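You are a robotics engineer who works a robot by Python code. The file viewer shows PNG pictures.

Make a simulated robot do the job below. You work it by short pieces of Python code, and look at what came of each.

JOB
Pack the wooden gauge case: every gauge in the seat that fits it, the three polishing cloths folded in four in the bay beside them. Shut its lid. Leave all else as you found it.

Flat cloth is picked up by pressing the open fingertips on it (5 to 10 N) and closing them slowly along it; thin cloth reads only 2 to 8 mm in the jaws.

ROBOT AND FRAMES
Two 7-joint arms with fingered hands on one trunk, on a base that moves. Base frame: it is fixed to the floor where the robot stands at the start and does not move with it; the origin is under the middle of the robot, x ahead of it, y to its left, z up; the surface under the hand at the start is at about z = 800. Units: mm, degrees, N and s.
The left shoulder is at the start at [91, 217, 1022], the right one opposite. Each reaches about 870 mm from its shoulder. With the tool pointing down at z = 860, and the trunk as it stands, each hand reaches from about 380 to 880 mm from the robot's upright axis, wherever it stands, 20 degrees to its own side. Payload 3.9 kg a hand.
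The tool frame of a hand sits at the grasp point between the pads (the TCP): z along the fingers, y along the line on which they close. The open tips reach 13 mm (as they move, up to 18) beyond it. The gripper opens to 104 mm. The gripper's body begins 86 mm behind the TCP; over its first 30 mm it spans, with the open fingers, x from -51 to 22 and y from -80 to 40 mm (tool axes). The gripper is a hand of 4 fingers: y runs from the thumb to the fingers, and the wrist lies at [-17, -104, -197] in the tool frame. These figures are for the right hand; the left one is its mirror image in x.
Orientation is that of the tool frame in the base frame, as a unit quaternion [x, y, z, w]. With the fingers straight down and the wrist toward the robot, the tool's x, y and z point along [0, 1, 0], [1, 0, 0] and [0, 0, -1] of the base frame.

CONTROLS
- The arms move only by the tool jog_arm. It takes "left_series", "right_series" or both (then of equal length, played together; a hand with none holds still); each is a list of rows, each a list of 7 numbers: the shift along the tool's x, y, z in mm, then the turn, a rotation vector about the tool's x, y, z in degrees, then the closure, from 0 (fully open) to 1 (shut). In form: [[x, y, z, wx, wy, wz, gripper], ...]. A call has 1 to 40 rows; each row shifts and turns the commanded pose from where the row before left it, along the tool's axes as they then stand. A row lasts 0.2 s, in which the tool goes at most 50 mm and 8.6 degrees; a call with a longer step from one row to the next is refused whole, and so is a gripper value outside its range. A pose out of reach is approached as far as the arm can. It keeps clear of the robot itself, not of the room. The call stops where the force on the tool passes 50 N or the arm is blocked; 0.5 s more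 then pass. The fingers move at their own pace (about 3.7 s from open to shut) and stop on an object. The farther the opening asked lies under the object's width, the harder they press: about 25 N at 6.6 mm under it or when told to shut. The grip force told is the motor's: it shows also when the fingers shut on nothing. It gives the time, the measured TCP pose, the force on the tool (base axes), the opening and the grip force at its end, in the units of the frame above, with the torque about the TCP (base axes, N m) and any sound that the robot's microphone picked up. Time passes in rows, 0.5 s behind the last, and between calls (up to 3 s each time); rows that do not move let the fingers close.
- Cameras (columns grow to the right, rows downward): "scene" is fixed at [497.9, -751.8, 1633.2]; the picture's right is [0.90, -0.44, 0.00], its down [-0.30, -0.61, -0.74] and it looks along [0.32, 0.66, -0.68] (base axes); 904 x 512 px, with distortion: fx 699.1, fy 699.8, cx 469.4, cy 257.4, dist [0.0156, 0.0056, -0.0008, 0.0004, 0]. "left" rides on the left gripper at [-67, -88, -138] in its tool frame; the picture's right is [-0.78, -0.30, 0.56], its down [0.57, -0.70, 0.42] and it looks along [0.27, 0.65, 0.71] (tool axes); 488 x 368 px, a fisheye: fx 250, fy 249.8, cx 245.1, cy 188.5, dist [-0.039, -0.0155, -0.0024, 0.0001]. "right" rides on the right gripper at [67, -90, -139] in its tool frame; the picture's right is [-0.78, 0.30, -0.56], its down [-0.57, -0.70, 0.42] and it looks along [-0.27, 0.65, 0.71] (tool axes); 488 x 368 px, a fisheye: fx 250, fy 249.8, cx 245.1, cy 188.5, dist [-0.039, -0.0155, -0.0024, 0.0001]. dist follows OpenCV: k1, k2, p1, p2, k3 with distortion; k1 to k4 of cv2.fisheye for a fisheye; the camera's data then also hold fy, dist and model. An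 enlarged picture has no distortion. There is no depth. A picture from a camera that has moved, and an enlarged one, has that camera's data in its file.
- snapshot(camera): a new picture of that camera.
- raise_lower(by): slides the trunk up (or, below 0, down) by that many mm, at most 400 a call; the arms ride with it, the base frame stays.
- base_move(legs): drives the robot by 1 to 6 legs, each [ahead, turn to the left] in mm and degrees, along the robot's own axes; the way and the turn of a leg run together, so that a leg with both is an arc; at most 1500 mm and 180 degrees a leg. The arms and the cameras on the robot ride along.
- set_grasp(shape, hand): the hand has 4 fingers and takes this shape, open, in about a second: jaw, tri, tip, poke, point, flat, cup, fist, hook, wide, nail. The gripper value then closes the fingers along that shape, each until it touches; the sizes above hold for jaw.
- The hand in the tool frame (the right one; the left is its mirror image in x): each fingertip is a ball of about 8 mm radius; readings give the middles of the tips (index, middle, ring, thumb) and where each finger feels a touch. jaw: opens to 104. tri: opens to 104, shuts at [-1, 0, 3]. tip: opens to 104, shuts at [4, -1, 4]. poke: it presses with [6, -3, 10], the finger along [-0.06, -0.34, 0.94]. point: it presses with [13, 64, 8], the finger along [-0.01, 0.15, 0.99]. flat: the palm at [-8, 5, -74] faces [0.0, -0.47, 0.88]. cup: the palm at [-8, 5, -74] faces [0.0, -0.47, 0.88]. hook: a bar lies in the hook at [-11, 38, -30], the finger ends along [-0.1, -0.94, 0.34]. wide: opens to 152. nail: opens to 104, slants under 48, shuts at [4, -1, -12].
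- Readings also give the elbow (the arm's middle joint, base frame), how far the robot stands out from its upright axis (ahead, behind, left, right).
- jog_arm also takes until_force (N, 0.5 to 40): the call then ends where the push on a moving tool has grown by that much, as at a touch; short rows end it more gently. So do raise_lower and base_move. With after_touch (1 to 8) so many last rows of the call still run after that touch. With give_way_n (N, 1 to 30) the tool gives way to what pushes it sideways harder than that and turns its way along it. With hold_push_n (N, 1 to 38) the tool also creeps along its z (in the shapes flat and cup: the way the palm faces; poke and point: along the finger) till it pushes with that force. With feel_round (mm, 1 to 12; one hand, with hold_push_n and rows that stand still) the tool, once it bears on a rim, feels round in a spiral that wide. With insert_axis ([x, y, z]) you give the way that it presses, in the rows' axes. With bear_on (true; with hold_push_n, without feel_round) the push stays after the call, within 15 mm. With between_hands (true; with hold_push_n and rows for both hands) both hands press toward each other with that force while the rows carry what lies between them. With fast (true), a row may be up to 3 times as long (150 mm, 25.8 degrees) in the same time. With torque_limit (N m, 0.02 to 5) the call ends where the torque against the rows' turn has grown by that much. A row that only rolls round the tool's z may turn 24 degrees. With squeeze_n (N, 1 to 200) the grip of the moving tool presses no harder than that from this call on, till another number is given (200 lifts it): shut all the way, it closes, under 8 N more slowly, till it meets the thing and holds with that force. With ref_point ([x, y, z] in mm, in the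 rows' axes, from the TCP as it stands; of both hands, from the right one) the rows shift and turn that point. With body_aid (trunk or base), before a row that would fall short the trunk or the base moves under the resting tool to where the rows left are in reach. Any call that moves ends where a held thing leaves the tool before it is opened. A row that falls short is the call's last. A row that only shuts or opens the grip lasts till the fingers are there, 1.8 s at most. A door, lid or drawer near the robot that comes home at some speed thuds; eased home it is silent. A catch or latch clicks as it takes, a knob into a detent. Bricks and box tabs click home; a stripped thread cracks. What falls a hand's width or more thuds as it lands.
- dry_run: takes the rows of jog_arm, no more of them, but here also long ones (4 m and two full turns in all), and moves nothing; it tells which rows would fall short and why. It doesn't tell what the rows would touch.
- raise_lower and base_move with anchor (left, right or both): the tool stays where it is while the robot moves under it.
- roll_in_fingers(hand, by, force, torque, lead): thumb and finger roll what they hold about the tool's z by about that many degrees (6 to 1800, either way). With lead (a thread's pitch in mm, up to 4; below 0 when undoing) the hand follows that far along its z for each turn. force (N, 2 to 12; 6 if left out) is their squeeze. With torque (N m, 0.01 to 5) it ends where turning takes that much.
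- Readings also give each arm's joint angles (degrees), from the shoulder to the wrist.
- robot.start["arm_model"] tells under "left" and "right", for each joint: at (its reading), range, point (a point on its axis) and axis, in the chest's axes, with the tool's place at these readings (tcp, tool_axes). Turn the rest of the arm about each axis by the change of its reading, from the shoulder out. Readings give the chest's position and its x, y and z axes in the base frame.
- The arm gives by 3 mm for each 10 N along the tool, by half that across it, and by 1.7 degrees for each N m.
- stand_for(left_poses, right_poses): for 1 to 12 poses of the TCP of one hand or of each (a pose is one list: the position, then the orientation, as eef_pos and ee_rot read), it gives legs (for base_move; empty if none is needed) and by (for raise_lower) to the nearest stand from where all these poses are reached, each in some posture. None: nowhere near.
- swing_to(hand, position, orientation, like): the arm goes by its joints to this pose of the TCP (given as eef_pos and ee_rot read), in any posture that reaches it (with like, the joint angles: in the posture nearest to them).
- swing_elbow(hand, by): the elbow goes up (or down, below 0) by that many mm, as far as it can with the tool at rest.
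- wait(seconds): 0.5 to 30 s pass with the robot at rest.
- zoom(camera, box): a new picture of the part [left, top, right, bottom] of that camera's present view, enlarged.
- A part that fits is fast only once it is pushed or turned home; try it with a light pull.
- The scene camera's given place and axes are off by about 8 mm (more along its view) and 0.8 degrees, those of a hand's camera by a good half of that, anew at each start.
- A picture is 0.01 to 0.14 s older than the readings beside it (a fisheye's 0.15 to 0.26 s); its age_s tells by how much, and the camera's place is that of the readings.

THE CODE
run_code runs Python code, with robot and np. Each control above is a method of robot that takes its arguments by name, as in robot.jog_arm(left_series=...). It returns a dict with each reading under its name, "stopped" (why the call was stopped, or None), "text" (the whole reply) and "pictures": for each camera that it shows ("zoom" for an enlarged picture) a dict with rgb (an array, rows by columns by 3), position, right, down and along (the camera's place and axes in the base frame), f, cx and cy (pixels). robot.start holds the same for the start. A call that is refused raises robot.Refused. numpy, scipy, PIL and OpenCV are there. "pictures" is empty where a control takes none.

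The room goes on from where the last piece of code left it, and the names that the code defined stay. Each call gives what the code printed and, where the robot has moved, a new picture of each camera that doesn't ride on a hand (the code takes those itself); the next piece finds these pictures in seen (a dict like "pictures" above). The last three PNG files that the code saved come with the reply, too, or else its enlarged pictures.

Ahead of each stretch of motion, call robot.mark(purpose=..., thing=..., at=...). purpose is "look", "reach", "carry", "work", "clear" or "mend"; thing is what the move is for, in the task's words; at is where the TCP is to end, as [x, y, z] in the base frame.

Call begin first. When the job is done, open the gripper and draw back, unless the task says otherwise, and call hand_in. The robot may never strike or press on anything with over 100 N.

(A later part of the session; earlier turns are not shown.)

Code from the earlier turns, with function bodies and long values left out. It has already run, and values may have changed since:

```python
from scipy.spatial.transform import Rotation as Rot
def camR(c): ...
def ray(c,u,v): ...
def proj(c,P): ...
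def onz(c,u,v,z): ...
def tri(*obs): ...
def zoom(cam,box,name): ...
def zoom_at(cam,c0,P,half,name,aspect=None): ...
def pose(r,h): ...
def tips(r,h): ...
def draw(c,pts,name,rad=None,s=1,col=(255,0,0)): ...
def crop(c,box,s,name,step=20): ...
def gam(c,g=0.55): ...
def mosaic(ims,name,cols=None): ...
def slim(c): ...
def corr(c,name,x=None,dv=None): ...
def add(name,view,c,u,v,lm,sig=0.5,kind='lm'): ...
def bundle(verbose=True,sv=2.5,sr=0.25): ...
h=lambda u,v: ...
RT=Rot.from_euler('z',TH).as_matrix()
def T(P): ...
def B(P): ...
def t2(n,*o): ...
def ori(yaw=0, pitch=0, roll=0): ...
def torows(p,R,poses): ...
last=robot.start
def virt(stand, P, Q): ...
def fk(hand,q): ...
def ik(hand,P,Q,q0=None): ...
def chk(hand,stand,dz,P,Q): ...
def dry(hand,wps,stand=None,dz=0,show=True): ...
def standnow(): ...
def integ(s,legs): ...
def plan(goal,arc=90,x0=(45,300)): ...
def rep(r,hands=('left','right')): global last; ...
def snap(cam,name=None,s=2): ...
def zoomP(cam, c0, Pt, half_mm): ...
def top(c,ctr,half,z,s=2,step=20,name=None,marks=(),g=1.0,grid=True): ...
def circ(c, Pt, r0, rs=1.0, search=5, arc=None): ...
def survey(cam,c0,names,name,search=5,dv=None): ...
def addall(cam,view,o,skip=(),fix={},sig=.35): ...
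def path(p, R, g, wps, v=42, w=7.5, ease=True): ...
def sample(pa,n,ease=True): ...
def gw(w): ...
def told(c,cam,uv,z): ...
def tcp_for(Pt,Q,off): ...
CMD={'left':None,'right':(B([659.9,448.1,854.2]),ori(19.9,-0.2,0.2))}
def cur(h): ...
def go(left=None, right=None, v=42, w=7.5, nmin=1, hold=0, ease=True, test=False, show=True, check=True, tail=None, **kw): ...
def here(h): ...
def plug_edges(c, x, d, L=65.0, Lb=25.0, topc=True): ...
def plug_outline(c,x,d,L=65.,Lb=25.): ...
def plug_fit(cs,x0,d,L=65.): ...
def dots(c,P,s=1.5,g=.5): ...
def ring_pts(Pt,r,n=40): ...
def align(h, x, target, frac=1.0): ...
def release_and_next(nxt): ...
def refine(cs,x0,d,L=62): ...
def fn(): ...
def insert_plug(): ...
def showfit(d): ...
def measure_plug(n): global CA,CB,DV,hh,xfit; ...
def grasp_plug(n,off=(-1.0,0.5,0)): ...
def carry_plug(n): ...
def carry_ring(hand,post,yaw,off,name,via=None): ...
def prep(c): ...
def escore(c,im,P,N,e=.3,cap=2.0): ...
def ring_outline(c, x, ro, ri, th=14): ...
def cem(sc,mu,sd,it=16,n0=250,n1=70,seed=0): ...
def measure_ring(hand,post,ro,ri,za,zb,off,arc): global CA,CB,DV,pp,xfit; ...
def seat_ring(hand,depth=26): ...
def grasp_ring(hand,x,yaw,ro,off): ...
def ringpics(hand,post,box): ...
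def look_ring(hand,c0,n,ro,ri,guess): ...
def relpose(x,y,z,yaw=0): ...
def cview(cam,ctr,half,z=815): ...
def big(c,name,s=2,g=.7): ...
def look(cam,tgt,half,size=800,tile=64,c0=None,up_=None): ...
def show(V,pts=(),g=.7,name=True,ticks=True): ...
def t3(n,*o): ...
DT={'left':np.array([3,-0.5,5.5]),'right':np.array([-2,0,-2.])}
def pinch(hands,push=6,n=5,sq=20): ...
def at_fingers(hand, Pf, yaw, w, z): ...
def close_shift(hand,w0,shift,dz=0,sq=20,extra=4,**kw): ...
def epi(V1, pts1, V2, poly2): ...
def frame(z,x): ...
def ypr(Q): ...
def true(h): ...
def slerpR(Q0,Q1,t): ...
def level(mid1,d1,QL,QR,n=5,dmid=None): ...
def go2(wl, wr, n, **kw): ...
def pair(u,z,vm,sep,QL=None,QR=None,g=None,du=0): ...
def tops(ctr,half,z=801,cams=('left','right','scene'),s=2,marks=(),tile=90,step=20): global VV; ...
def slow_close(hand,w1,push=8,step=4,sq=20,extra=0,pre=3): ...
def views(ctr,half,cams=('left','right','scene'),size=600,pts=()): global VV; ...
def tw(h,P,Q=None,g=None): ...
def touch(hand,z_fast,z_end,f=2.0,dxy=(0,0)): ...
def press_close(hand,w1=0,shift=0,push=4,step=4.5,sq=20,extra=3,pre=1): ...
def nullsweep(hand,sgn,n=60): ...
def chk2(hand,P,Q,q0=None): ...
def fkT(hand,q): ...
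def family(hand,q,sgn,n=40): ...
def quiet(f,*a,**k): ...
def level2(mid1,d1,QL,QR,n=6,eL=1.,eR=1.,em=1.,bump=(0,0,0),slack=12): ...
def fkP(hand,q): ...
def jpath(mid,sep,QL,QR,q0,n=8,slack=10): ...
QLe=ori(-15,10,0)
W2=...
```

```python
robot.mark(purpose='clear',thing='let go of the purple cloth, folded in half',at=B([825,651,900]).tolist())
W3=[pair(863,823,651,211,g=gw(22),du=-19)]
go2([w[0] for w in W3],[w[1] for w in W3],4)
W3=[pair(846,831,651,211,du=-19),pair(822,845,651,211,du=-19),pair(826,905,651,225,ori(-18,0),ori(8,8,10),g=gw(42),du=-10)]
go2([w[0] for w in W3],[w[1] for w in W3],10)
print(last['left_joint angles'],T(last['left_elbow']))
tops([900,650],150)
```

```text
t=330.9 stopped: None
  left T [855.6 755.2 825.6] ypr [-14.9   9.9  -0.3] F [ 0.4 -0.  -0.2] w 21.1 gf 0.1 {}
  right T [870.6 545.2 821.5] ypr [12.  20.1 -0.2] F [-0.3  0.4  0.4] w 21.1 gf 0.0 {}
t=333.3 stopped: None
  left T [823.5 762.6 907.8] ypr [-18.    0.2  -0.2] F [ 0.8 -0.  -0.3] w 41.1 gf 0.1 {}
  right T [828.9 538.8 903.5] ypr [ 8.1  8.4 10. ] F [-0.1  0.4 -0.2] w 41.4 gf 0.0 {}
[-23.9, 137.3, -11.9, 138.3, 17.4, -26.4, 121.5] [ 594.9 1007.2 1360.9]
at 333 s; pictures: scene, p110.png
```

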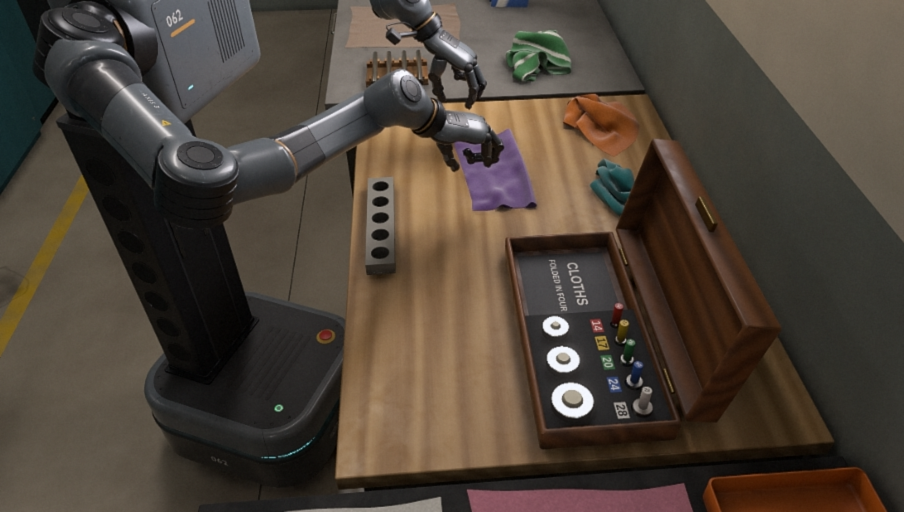

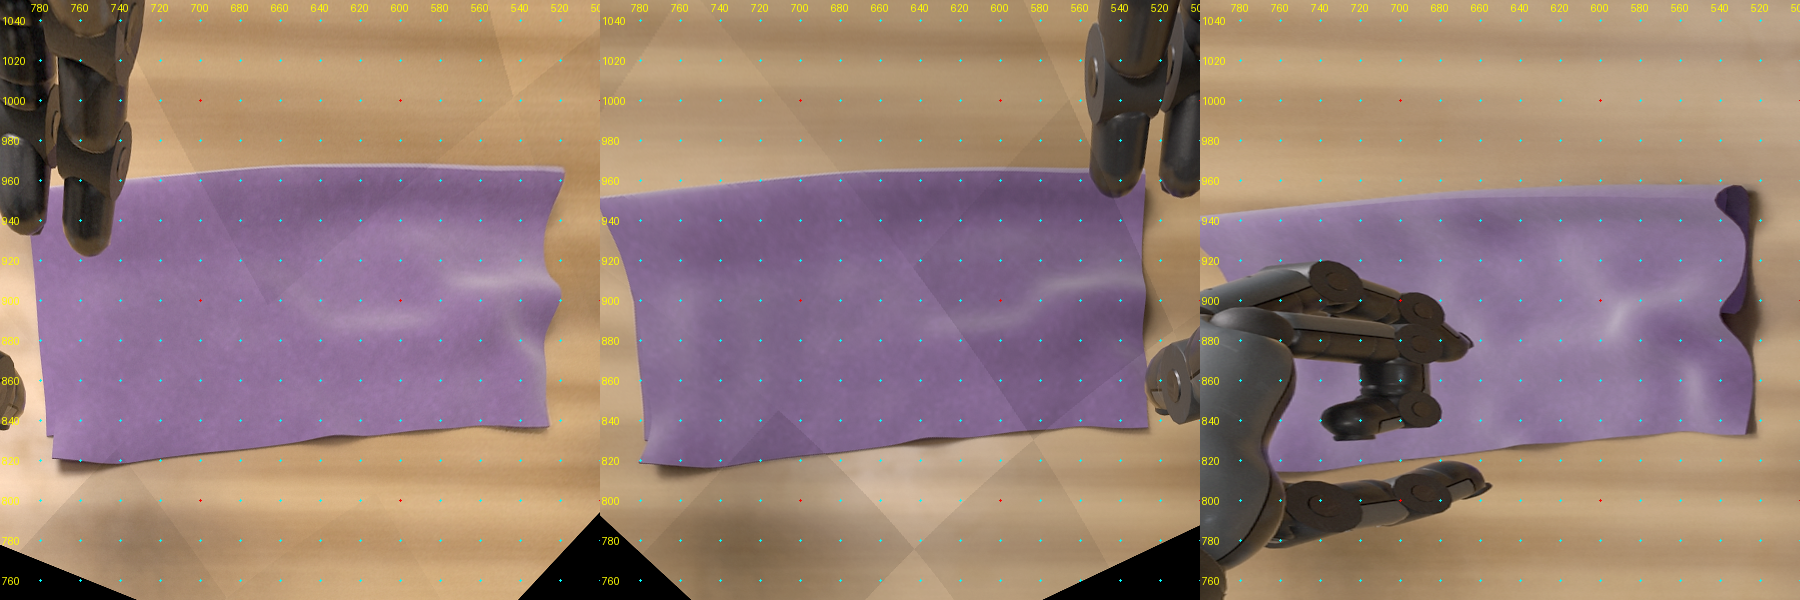

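```python
def chk3(hand,stand,P,Q,seeds=None,dz=None):
    z0=last['chest position'][2] if dz is None else 1002.6+dz
    Rs=RT@Rot.from_euler('z',stand[2],degrees=True).as_matrix();o=B([stand[0],stand[1],z0])+Rs@np.array([-1.3,-3.6,0])*0
    out=[]
    for q0 in seeds or [[60,50,-40,110,70,-80,60],[-20,30,-10,130,-20,-40,120]]:
        q,e,m,el=ik(hand,Rs.T@(B(np.array(P,float)+DT[hand])-o),Rs.T@Q,q0);out.append('%s e%.0f m%.0f el%s'%(np.round(q).astype(int),e,m,np.round(T(Rs@el+o)).astype(int)))
    return ' | '.join(out)
for st in ([381,636,-24],[286,675,-5],[350,665,-10]):
    print(st)
    print('  R pinch',chk3('right',st,[940,765,812],ori(35),[[60,50,-40,110,70,-80,60]]))
    print('  R lift ',chk3('right',st,[850,740,950],ori(10),[[60,50,-40,110,70,-80,60]]))
    for rl in (-40,-55): print('  L side ',rl,chk3('left',st,[835,765,835],ori(0,0,rl)))
    print('  L up   ',chk3('left',st,[850,700,1060],ori(-30,0,-10)))
    for u,z in ((870,1070),(1050,920),(937,830)):
        print('  bay L',u,chk3('left',st,[u,357,z],ori(-30),[[60,50,-40,110,70,-80,60]]),'  R',chk3('right',st,[u,261,z],ori(25),[[60,50,-40,110,70,-80,60]]))
views([935,775,808],45,size=600)
```

```text
[381, 636, -24]
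  R pinch [ 81  -9 -95  63  54 -39  49] e0 m14 el[ 652  427 1106]
  R lift  [102   7 -91 102  54 -67  94] e0 m30 el[ 663  374 1228]
  L side  -40 [-58  70   1 131 -15  -9 121] e0 m8 el[ 501 1103 1140] | [-58  70   1 131 -15  -9 121] e0 m8 el[ 501 1103 1140]
  L side  -55 [-60  75  14 134 126   2   0] e0 m6 el[ 523 1106 1161] | [-54  57  -1 123 -19   9 125] e0 m12 el[ 462 1086 1090]
  L up    [-66  97  76 144  91 -54  47] e24 m0 el[ 613 1081 1255] | [-66  97  76 144  91 -54  47] e24 m0 el[ 613 1081 1255]
  bay L 870 [106  47 -89 112  70 -71  89] e0 m32 el[ 820  773 1306]   R [ 69  72 -52 110  93 -62   5] e0 m34 el[ 443  118 1204]
  bay L 1050 [ 74  32 -74  75  50 -61  61] e0 m54 el[ 833  746 1135]   R [ 71  27 -52  49  80 -58 -21] e0 m47 el[ 610  244 1121]
  bay L 937 [ 63  32 -78  91  32 -66  78] e0 m49 el[ 819  768 1076]   R [ 50  46 -55  86  70 -49  -6] e0 m58 el[ 499  167 1063]
[286, 675, -5]
  R pinch [ 67  13 -78  65  49 -45  37] e0 m36 el[ 623  442 1072]
  R lift  [ 87  33 -87 105  49 -69  86] e0 m39 el[ 638  375 1193]
  L side  -40 [ 16  66 -48 118  28 -27  87] e0 m26 el[ 479 1133 1049] | [ 16  66 -48 118  28 -27  87] e0 m26 el[ 479 1133 1049]
  L side  -55 [ 12  65 -46 114  36 -10  85] e0 m30 el[ 464 1134 1040] | [ 12  65 -46 114  36 -10  85] e0 m30 el[ 464 1134 1040]
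  L up    [ 66  68 -53 122  74 -64  49] e0 m22 el[ 602 1088 1187] | [ 66  68 -53 122  74 -64  49] e0 m22 el[ 602 1088 1187]
  bay L 870 [109   4 -84  58  79 -62  57] e0 m27 el[ 642  743 1260]   R [ 47  85 -32  99  96 -65  -5] e0 m45 el[ 436  170 1194]
  bay L 1050 [  94  -11 -101   21   89  -36   38] e83 m12 el[ 620  703 1157]   R [ 74  36 -49  21  91 -58 -40] e11 m19 el[ 624  340 1155]
  bay L 937 [  88  -19 -112   21   89  -35   48] e26 m4 el[ 595  686 1119]   R [ 38  55 -35  74  76 -53 -19] e0 m62 el[ 497  227 1060]
[350, 665, -10]
  R pinch [ 66  12 -81  76  41 -49  46] e0 m35 el[ 661  409 1062]
  R lift  [ 92  28 -90 112  49 -71  95] e0 m32 el[ 683  366 1211]
  L side  -40 [ -3  80 -42 128   1 -20 115] e0 m16 el[ 520 1148 1103] | [ -3  80 -42 128   1 -20 115] e0 m16 el[ 520 1148 1103]
  L side  -55 [-14  69 -32 122   7  -5 108] e0 m22 el[ 478 1138 1057] | [-14  69 -32 122   7  -5 108] e0 m22 el[ 478 1138 1057]
  L up    [ 36  64 -21 138  67 -83  50] e0 m6 el[ 652 1079 1095] | [ 36  64 -21 138  67 -83  50] e0 m6 el[ 652 1079 1095]
  bay L 870 [108  20 -84  85  73 -67  75] e0 m43 el[ 740  772 1281]   R [ 41  87 -26 110  96 -65   0] e0 m34 el[ 439  146 1193]
  bay L 1050 [ 94  -9 -98  21  90 -43  38] e19 m14 el[ 692  671 1160]   R [ 61  46 -45  57  81 -59 -21] e0 m55 el[ 611  247 1115]
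  bay L 937 [ 78   3 -88  57  47 -52  68] e0 m26 el[ 726  740 1106]   R [ 35  60 -40  89  74 -49 -10] e0 m55 el[ 498  185 1066]
at 333 s; pictures: p111.png
```

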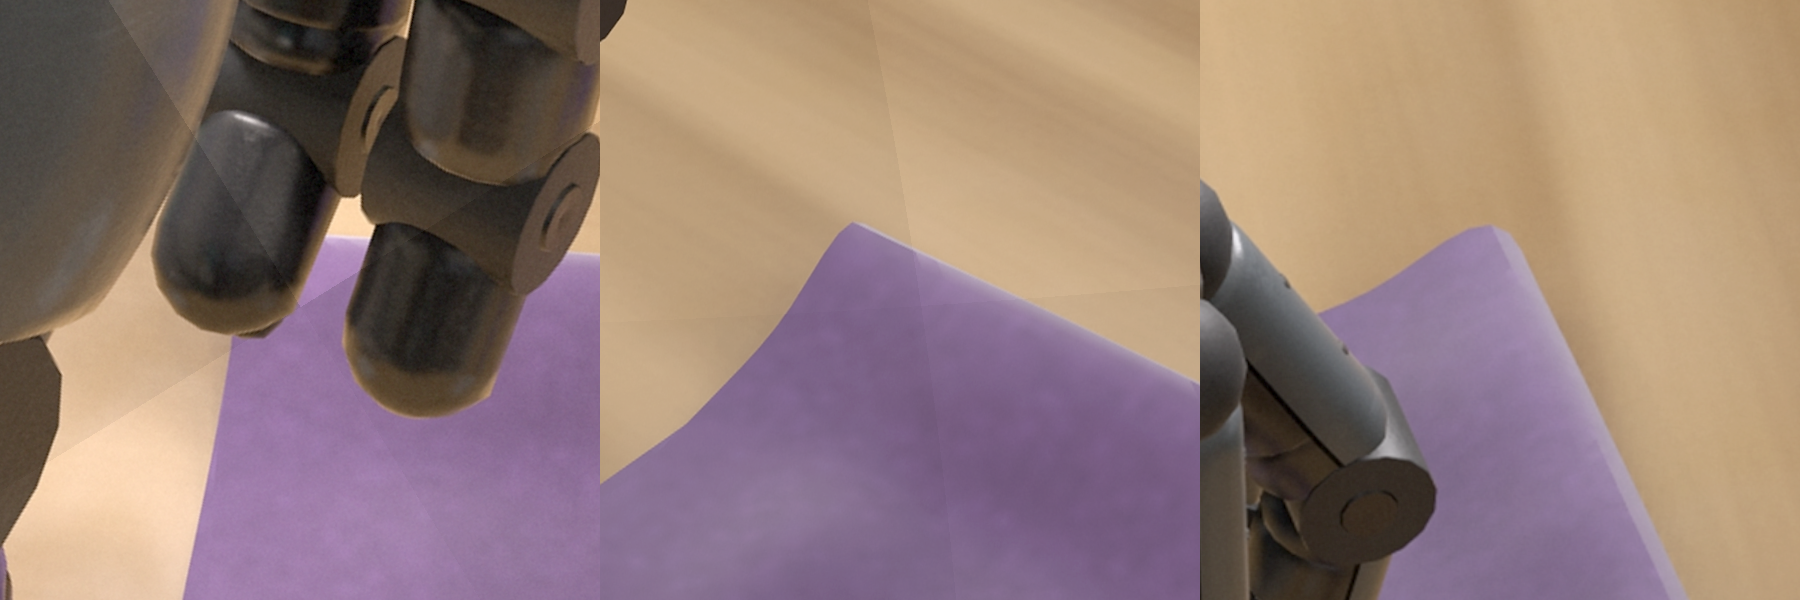

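```python
KC=t3('KC',(VV['right'],253,222),(VV['scene'],297,227))
def fkS(hand,q,stand):
    Rs=RT@Rot.from_euler('z',stand[2],degrees=True).as_matrix();o=B([stand[0],stand[1],last['chest position'][2]])
    p,R,pts,_=fk(hand,q);return T(Rs@p+o),Rs@R,T(Rs@pts[3]+o),T(Rs@pts[5]+o)
def ikS(hand,stand,P,Q,q0):
    Rs=RT@Rot.from_euler('z',stand[2],degrees=True).as_matrix();o=B([stand[0],stand[1],last['chest position'][2]])
    return ik(hand,Rs.T@(B(np.array(P,float)+DT[hand])-o),Rs.T@Q,q0)
st=[286,675,-5];qn=np.array(last['left_joint angles'])
for P_,Q_ in (([830,900,915],ori(0,0,-40)),([800,900,930],ori(0,0,-20))):
    q1,e,m,_=ikS('left',st,P_,Q_,[16,66,-48,118,28,-27,87]);print(q1,e,m)
    for t in np.linspace(0,1,7):
        a_=fkS('left',qn+(q1-qn)*t,st);print('   ',a_[0],ypr(a_[1]),a_[2],a_[3])
print(fkS('right',last['right_joint angles'],st)[0])
```

```text
KC [936.6 786.4 814.6] [0.9 0.9]
[ -6.9  48.9   4.3 123.3  66.2 -57.3  38. ] 0.0008168440449651558 20.7096198971891
    [763.5 935.1 908.1] [ 1.2  0.2 -0.1] [ 467.6 1091.1 1360.7] [ 658.1  950.2 1104.3]
    [800.  943.6 930.8] [ 4.6  5.  -4.6] [ 442.5 1136.7 1311.6] [ 677.   966.5 1115.6]
    [823.4 956.1 943.6] [ 8.2  6.6 -9.5] [ 420.8 1167.  1250.9] [ 691.9  986.6 1121.4]
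    [835.4 963.7 944.5] [ 10.5   5.5 -15.1] [ 404.2 1180.  1182.7] [ 703.4 1007.8 1119. ]
    [839.3 959.1 936.2] [ 10.2   2.8 -21.8] [ 393.8 1174.5 1112.1] [ 712.6 1026.3 1107.2]
    [837.8 937.7 924.8] [  6.6   0.2 -30. ] [ 389.9 1150.9 1044. ] [ 720.5 1037.8 1086.2]
    [833.  899.5 918. ] [ -0.  -0. -40.] [ 391.6 1110.5  983.5] [ 728.5 1038.7 1057.7]
[ -5.2  46.5   1.5 134.4  45.  -74.9  42.6] 0.004299060768335347 9.646534304083588
    [763.5 935.1 908.1] [ 1.2  0.2 -0.1] [ 467.6 1091.1 1360.7] [ 658.1  950.2 1104.3]
    [794.5 938.3 931.7] [ 3.4  6.5 -2.6] [ 441.6 1137.9 1310. ] [ 667.2  956.5 1114.2]
    [813.6 946.2 947.8] [ 6.5  9.7 -4.9] [ 419.7 1168.3 1246.9] [ 674.9  964.2 1121.8]
    [821.8 951.8 953.6] [ 8.9  9.8 -7.4] [ 403.9 1180.2 1176.1] [ 681.4  972.4 1125.8]
    [821.4 948.3 949.9] [  9.3   7.2 -10.5] [ 395.2 1172.4 1103.1] [ 687.1  979.3 1125.5]
    [814.5 931.3 941.1] [  6.5   3.4 -14.5] [ 393.7 1145.3 1033.7] [ 692.6  983.4 1120.7]
    [803.  899.5 933. ] [ -0.  -0. -20.] [ 398.1 1100.6  973.3] [ 698.5  982.5 1111.9]
[842.8 725.  903.8]
at 333 s; pictures: none, as the robot has not moved
```

```python
robot.mark(purpose='reach',thing='left short end of the half-folded purple cloth',at=B([940,766,815]).tolist())
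rep(robot.base_move(legs=[[0,19]]));CMD['left']=CMD['right']=None
print(standnow())
def swing(h,P,Q,like):
    r=robot.swing_to(hand=h,position=B(np.array(P,float)+DT[h]).tolist(),orientation=Rot.from_matrix(Q).as_quat().tolist(),like=[float(x) for x in like]);CMD[h]=None
    rep(r,(h,));print(r[h+'_joint angles'],T(r[h+'_elbow']));return r
swing('left',[830,900,915],ori(0,0,-40),[14,64,-35,120,45,-35,70])
PC=np.array([939.5,766,0])
go(right=[tw('right',[905,750,885],ori(32,3,3)),tw('right',[PC[0],PC[1],845],ori(35,3,0),gw(34))],v=25)
print(last['right_fingertips'])
def tipsW(h):
    p,R=pose(last,h);return [T(p+R@np.array(t))-DT[h] for t in last[h+'_fingertips']]
print(tipsW('right'))
tops([920,760],70,z=808,s=4,step=10,marks=[t[:2] for t in np.array(tipsW('right'))[[0,1,3]]])
```

```text
t=335.2 stopped: None
  left T [764.6 933.8 907.8] ypr [ 1.   0.3 -0.1] F [0.5 0.4 0.1] w 41.4 gf 0.1 {}
  right T [843.1 722.9 903.6] ypr [27.3  8.4  9.7] F [-0.1  0.5  0.2] w 41.4 gf 0.1 {}
[285.5 676.3  -5. ]
t=337.8 stopped: None
  left T [833.3 899.8 917.8] ypr [  0.2   0.  -39.8] F [ 0.2  0.4 -0.7] w 41.4 gf 0.1 {}
[-9.4, 67.6, -1.9, 123.8, 72.8, -41.2, 45.0] [ 396.7 1156.8 1059.9]
t=339.5 stopped: None
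  right T [938.3 766.2 843.7] ypr [34.9  3.   0. ] F [-0.5  0.1  0.2] w 31.8 gf 0.0 {}
[[8.9, 25.5, 4.2], [-11.2, 25.5, 3.9], [-30.4, -7.6, -53.4], [0.3, -24.5, 3.2]]
[array([956.3, 788.2, 842.9]), array([967.8, 771.7, 843.1]), array([949.2, 735.3, 898.6]), array([920.2, 752.5, 841.2])]
at 339 s; pictures: scene, p112.png
```

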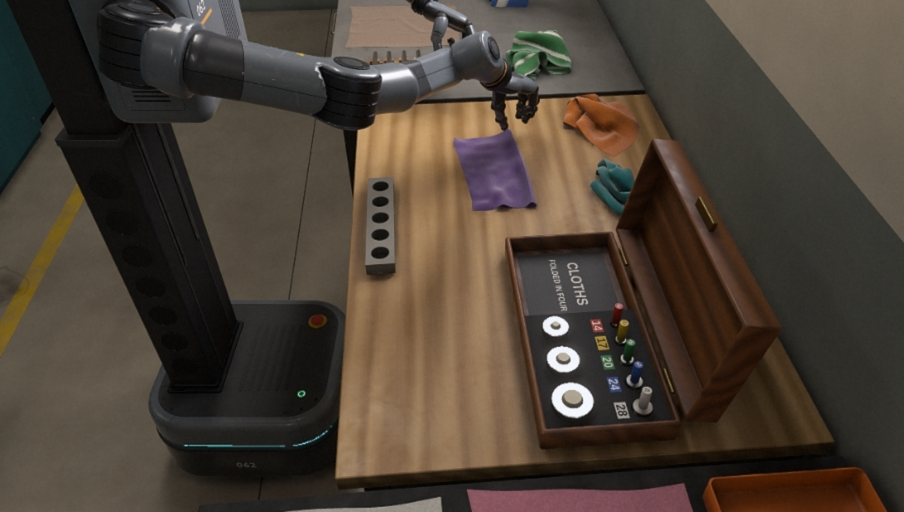

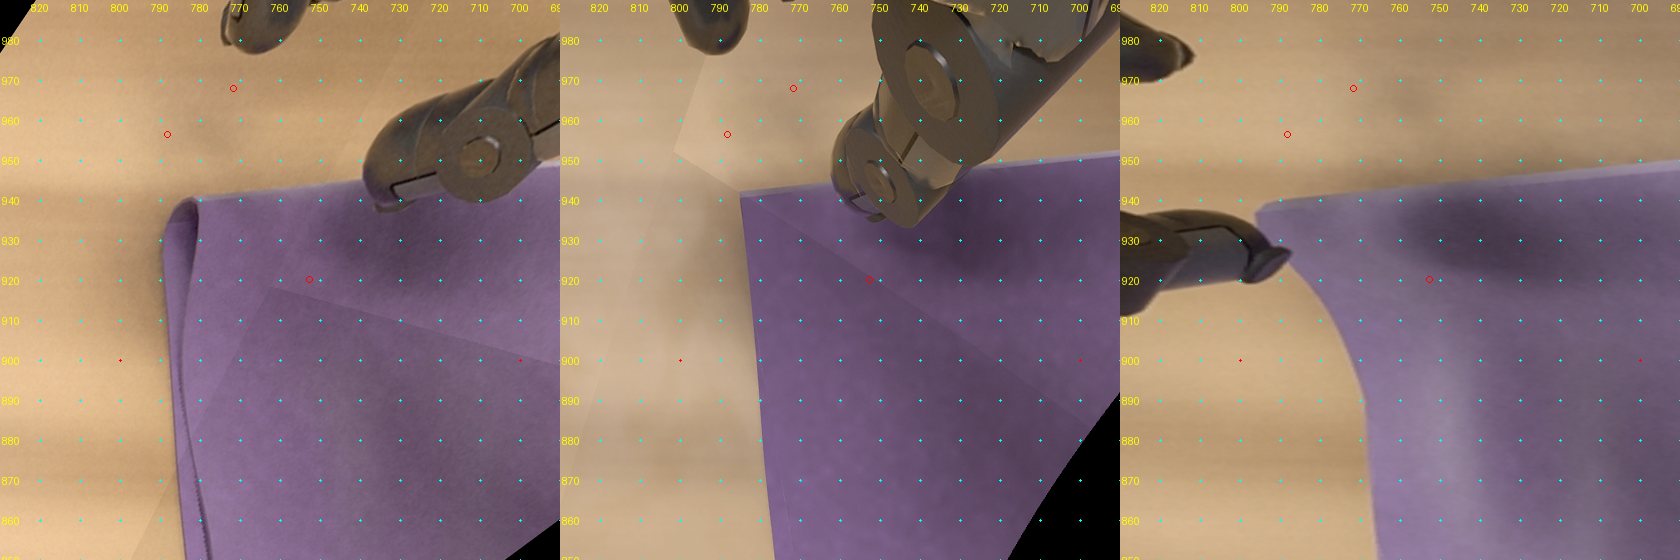

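```python
robot.mark(purpose='work',thing='pinch the crease corner of the purple cloth',at=B([932,762,811]).tolist())
touch('right',821,803,2.0,dxy=(-2.5,1))
press_close('right',0,shift=-8,push=3.5)
views(true('right'),50,size=600)
```

```text
t=340.6 stopped: None
  right T [934.8 766.8 820.7] ypr [34.9  3.   0.2] F [-0.2  0.5  0.2] w 32.9 gf 0.1 {}
t=342.1 stopped: stopped in row 5 (right hand): the force on the tool changed by as much as was asked; the commanded pose now lies on the row's line, as far along as the tool got
  right T [934.9 767.6 810.9] ypr [34.9  3.   0. ] F [0.  0.  0.6] w 32.9 gf 0.1 {}
   stopped in row 5 (right hand) the force on the tool changed by as much as was asked; the commanded pose now lies on the row's line, as far along as the tool got
  > ["stopped in row 5 (right hand): the force on the tool changed by as much as was asked; the commanded pose now lies on the row's line, as far along as the tool got"]
t=344.8 stopped: None
  right T [929.  763.6 808.7] ypr [35.   3.3  0.1] F [0.4 0.8 4.1] w 5.9 gf 19.8 {'right_mean force': [0.79, 0.51, 4.26]}
[[7.6, 9.7, 3.8], [-11.7, 7.2, 2.1], [-30.0, -5.3, -64.2], [0.1, -2.1, -0.2]]
at 345 s; pictures: scene, p113.png
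```

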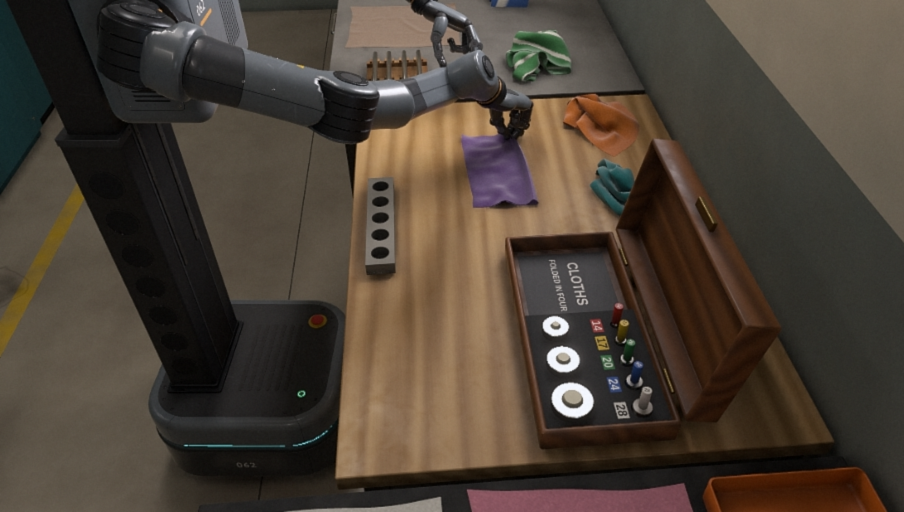

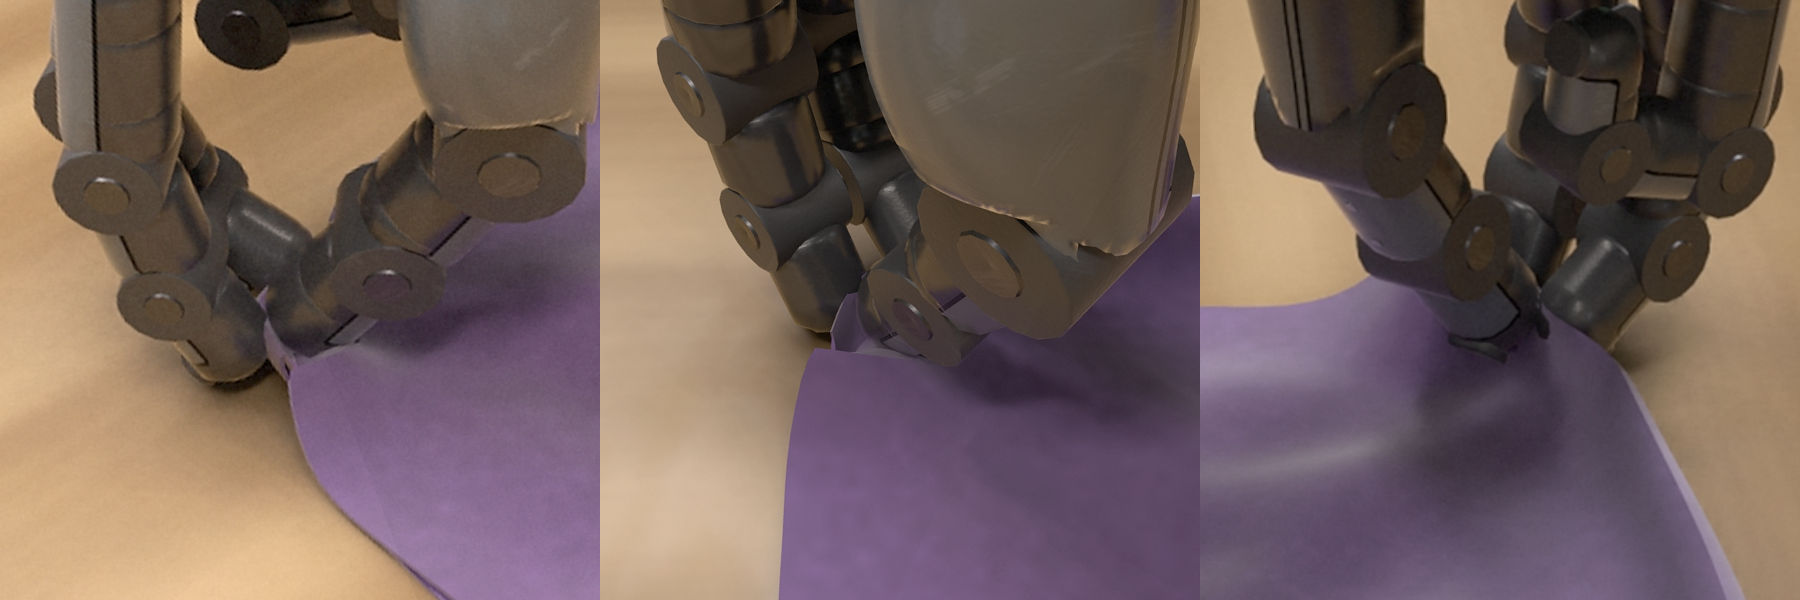

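```python
robot.mark(purpose='work',thing='raise the short end of the purple cloth',at=B([875,750,915]).tolist())
go(right=[tw('right',[925,762,835]),tw('right',[903,757,882],ori(25,3,0)),tw('right',[875,750,915],ori(15,3,0))],v=14)
views([860,760,850],100,size=650)
```

```text
t=347.7 stopped: None
  right T [873.4 749.4 911.4] ypr [15.2  3.  -0.2] F [-0.3  0.3  0.2] w 5.2 gf 20.2 {}
at 348 s; pictures: scene, p114.png
```

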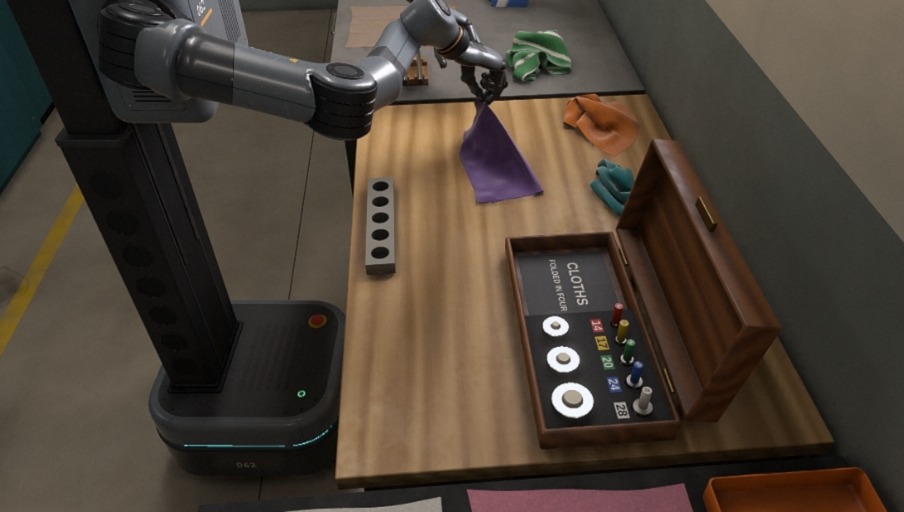

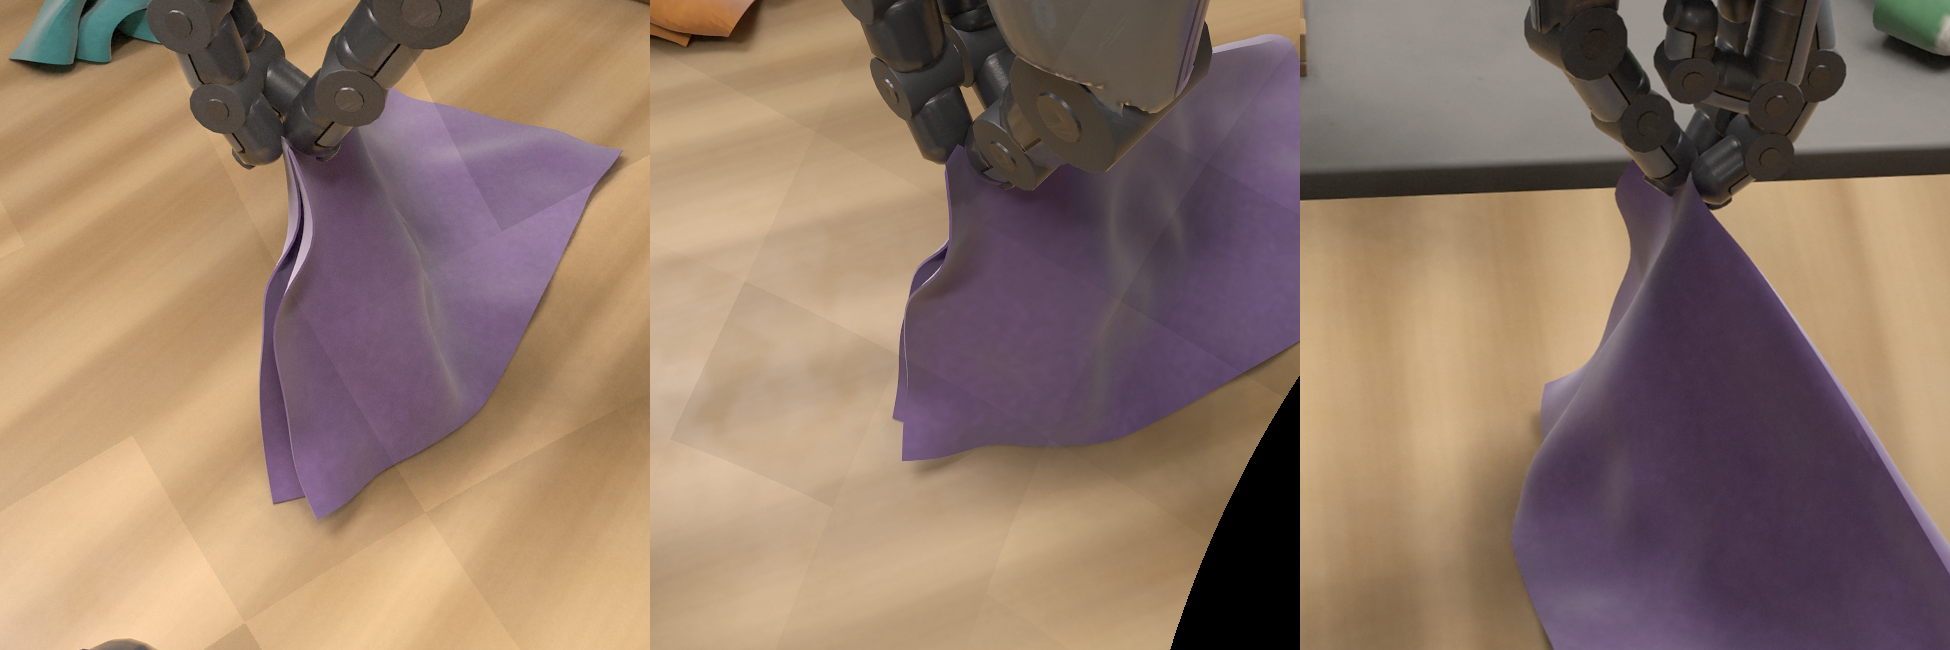

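```python
a1=t3('top corner',(VV['left'],318,519),(VV['right'],253,460))
a2=t3('bottom corner',(VV['left'],273,503),(VV['right'],243,418))
views([850,775,830],55,cams=('left','right'),size=900,pts=[a1,a2])
```

```text
top corner [839.3 793.5 803.7] [0.5 0.5]
bottom corner [858.  792.5 795.5] [0.4 0.4]
at 348 s; pictures: p115.png
```

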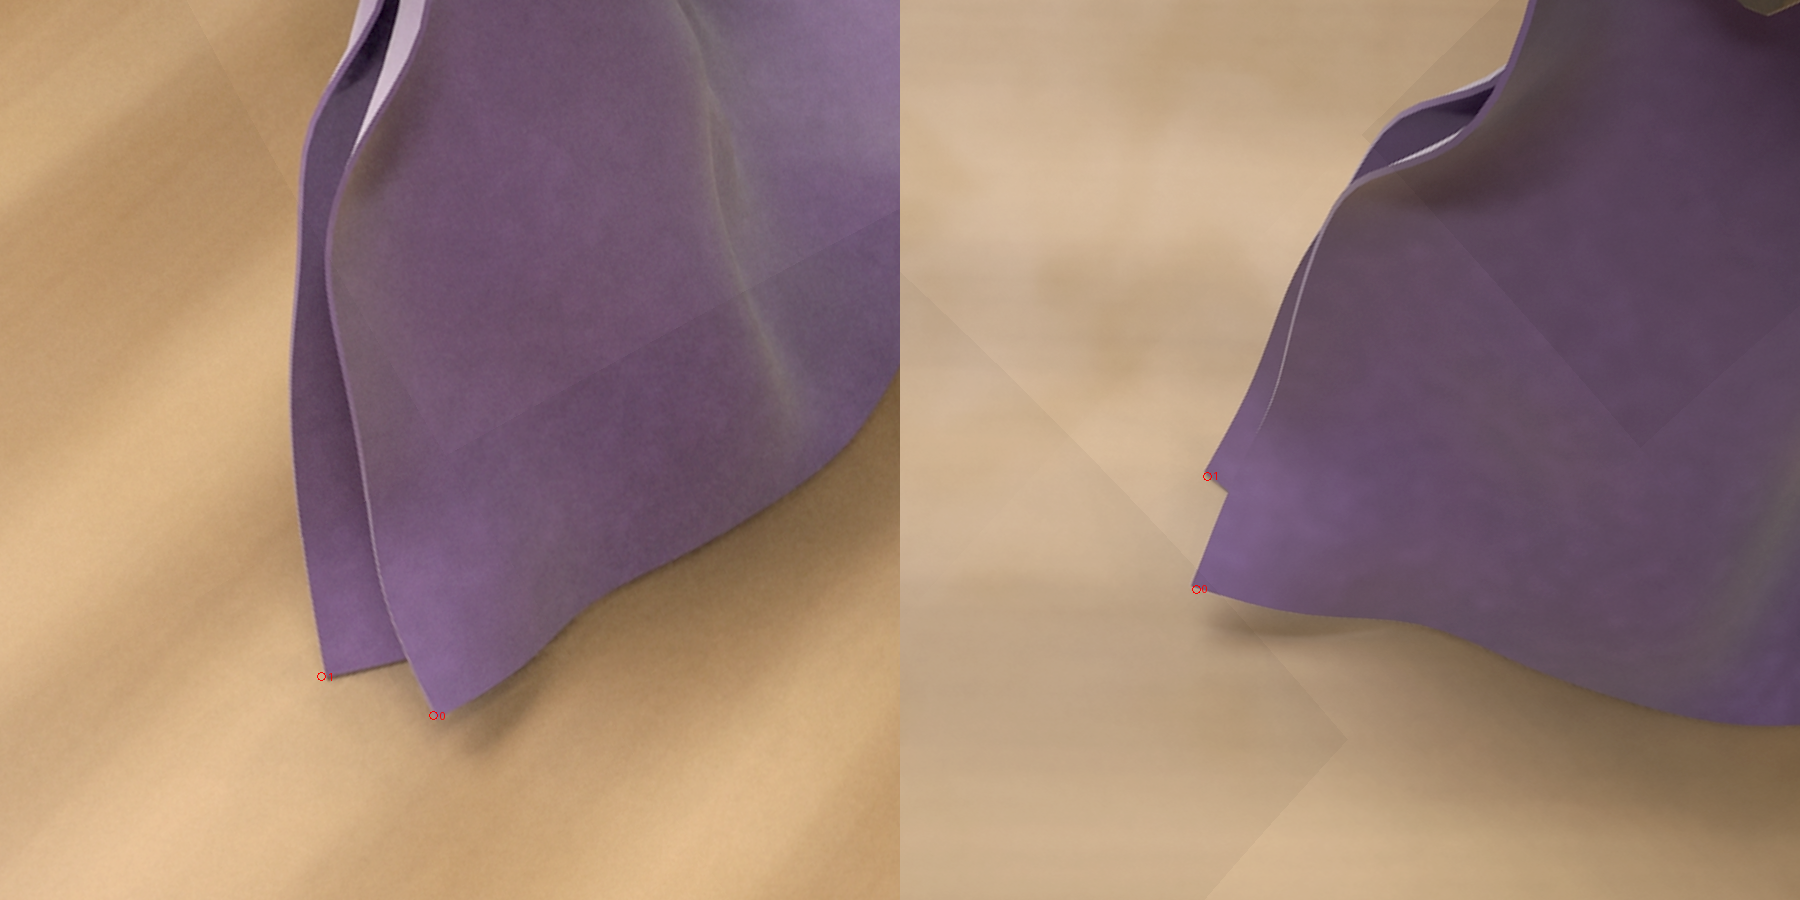

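```python
Et=epi(VV['left'],[(400,640),(375,550),(362,450),(340,350),(328,250),(350,170),(405,70)],VV['right'],[(292,585),(327,495),(355,435),(378,375),(395,300),(420,235),(455,185),(540,150),(590,105),(610,65),(632,0)])
print(onz(corr(VV['left'],'left') if False else VV['left'],326,678,800) if False else '')
Eb=epi(VV['left'],[(312,600),(298,500),(290,400),(296,300),(302,200),(320,110)],VV['right'],[(304,472),(345,400),(385,300),(420,232),(470,150),(510,112),(600,75)])
for c,p in (('left',(326,678)),('right',(304,472))):
    V=VV[c];d=V['along']+(p[0]-V['cx'])/V['f']*V['right']+(p[1]-V['cy'])/V['f']*V['down'];print(c,T(V['position']),T(V['position']+d*(801-V['position'][2])/d[2]))
```

```text
(400, 640) [846.1 791.  811.5] [0. 0.] [316.3 522.6]
(375, 550) [852.4 787.4 821.2] [0. 0.] [346.6 452.9]
(362, 450) [856.1 784.5 834.9] [0. 0.] [373.7 386.2]
(340, 350) [860.1 782.9 848.7] [0. 0.] [392.8 309.7]
(328, 250) [862.9 780.7 861.7] [0. 0.] [419.1 237.4]
(350, 170) [860.5 779.1 874.3] [0. 0.] [441.5 204.3]
(405, 70) [852.6 779.3 893.1] [0. 0.] [453.5 187.1]

(312, 600) [861.2 789.6 806.5] [0. 0.] [329.2 427.7]
(298, 500) [865.6 785.8 819.8] [0. 0.] [360.7 360.9]
(290, 400) [868.2 783.  834.6] [0. 0.] [387.  296.1]
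(296, 300) [868.4 780.4 849.8] [0. 0.] [415.9 240. ]
(302, 200) [869.2 777.2 863.3] [0. 0.] [451.7 180. ]
(320, 110) [868.2 774.4 875.6] [0. 0.] [488.1 132.8]
left [ 732.   940.2 1070.8] [854.9 795.2 801. ]
right [ 772.   791.  1045.4] [856.7 792.9 801. ]
at 348 s; pictures: none, as the robot has not moved
```

```python
Q=ori(-12,-12,-52);zt_=T(Q[:,2]);print(T(Q[:,0]),T(Q[:,1]),zt_)
Pg=np.array([857,766,830.])
for t in ([-10,28,4],[11,28,4],[0,-28,3]): print(Pg+T(Q@np.array(t,float)))
ok=go(left=[tw('left',Pg+[4,50,28],Q,gw(40)),tw('left',Pg,Q)],v=20,test=True)
robot.mark(purpose='reach',thing='open double corner of the purple cloth',at=B(Pg).tolist())
go(left=[tw('left',Pg+[4,45,24],Q,gw(40))],v=25)
views([858,775,830],55,cams=('left','right'),size=800,pts=[Pg]+[Pg+T(Q@np.array(t,float)) for t in ([-10,28,4],[11,28,4],[0,-28,3])])
```

```text
[-0.   0.6 -0.8] [ 1.  -0.2 -0.2] [-0.3 -0.7 -0.6]
[883.  751.  829.5]
[882.3 764.3 813.3]
[829.3 769.5 834. ]
9 rows: ['every row is in reach']
t=349.5 stopped: None
  left T [863.6 810.  856.9] ypr [-12.3 -11.9 -52.1] F [ 0.2  0.1 -1. ] w 40.7 gf 0.1 {}
at 350 s; pictures: scene, p116.png
```

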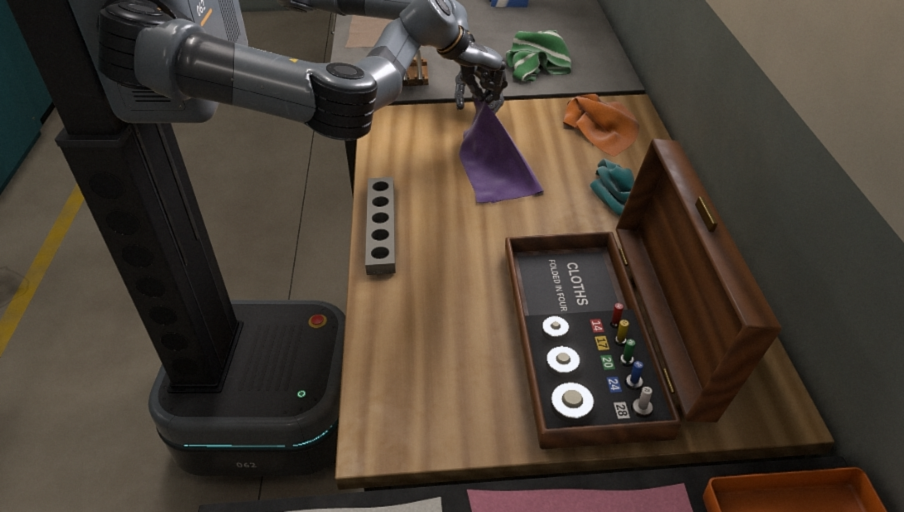

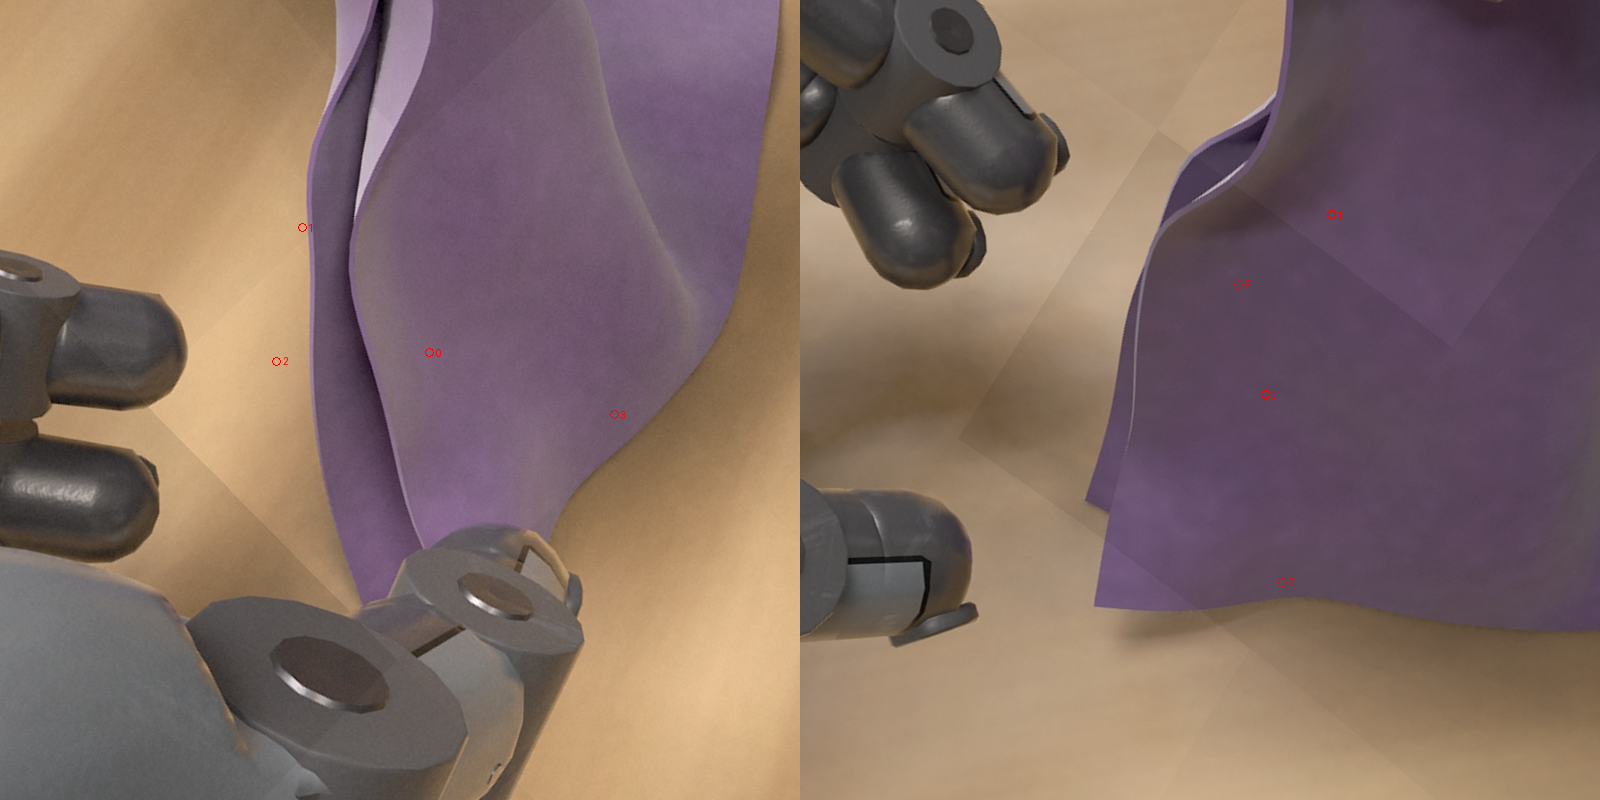

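```python
go(left=[tw('left',[861,785,838],Q),tw('left',[858.5,766,829],Q)],v=13)
robot.mark(purpose='work',thing='pinch both layers at the open corner of the purple cloth',at=B(Pg).tolist())
close_shift('left',40,0,dz=1)
print(last['left_fingertips'],np.linalg.norm(true('left')-true('right')))
views([858,770,850],70,cams=('left','right','scene'),size=650)
```

```text
t=351.0 stopped: None
  left T [861.8 765.6 832.1] ypr [-12.3 -11.9 -52. ] F [ 0.2  0.2 -1.1] w 40.7 gf 0.0 {}
t=354.9 stopped: None
  left T [861.3 764.5 831.4] ypr [-12.2 -11.9 -52. ] F [ 0.1  0.4 -0.9] w 2.2 gf 20.4 {'left_mean force': [0.27, 0.14, -0.81]}
[[-8.0, 9.4, 3.8], [10.3, 6.9, 2.6], [29.9, -4.5, -63.7], [-1.3, -4.5, 0.5]] 87.7091947224946
at 355 s; pictures: scene, p117.png
```

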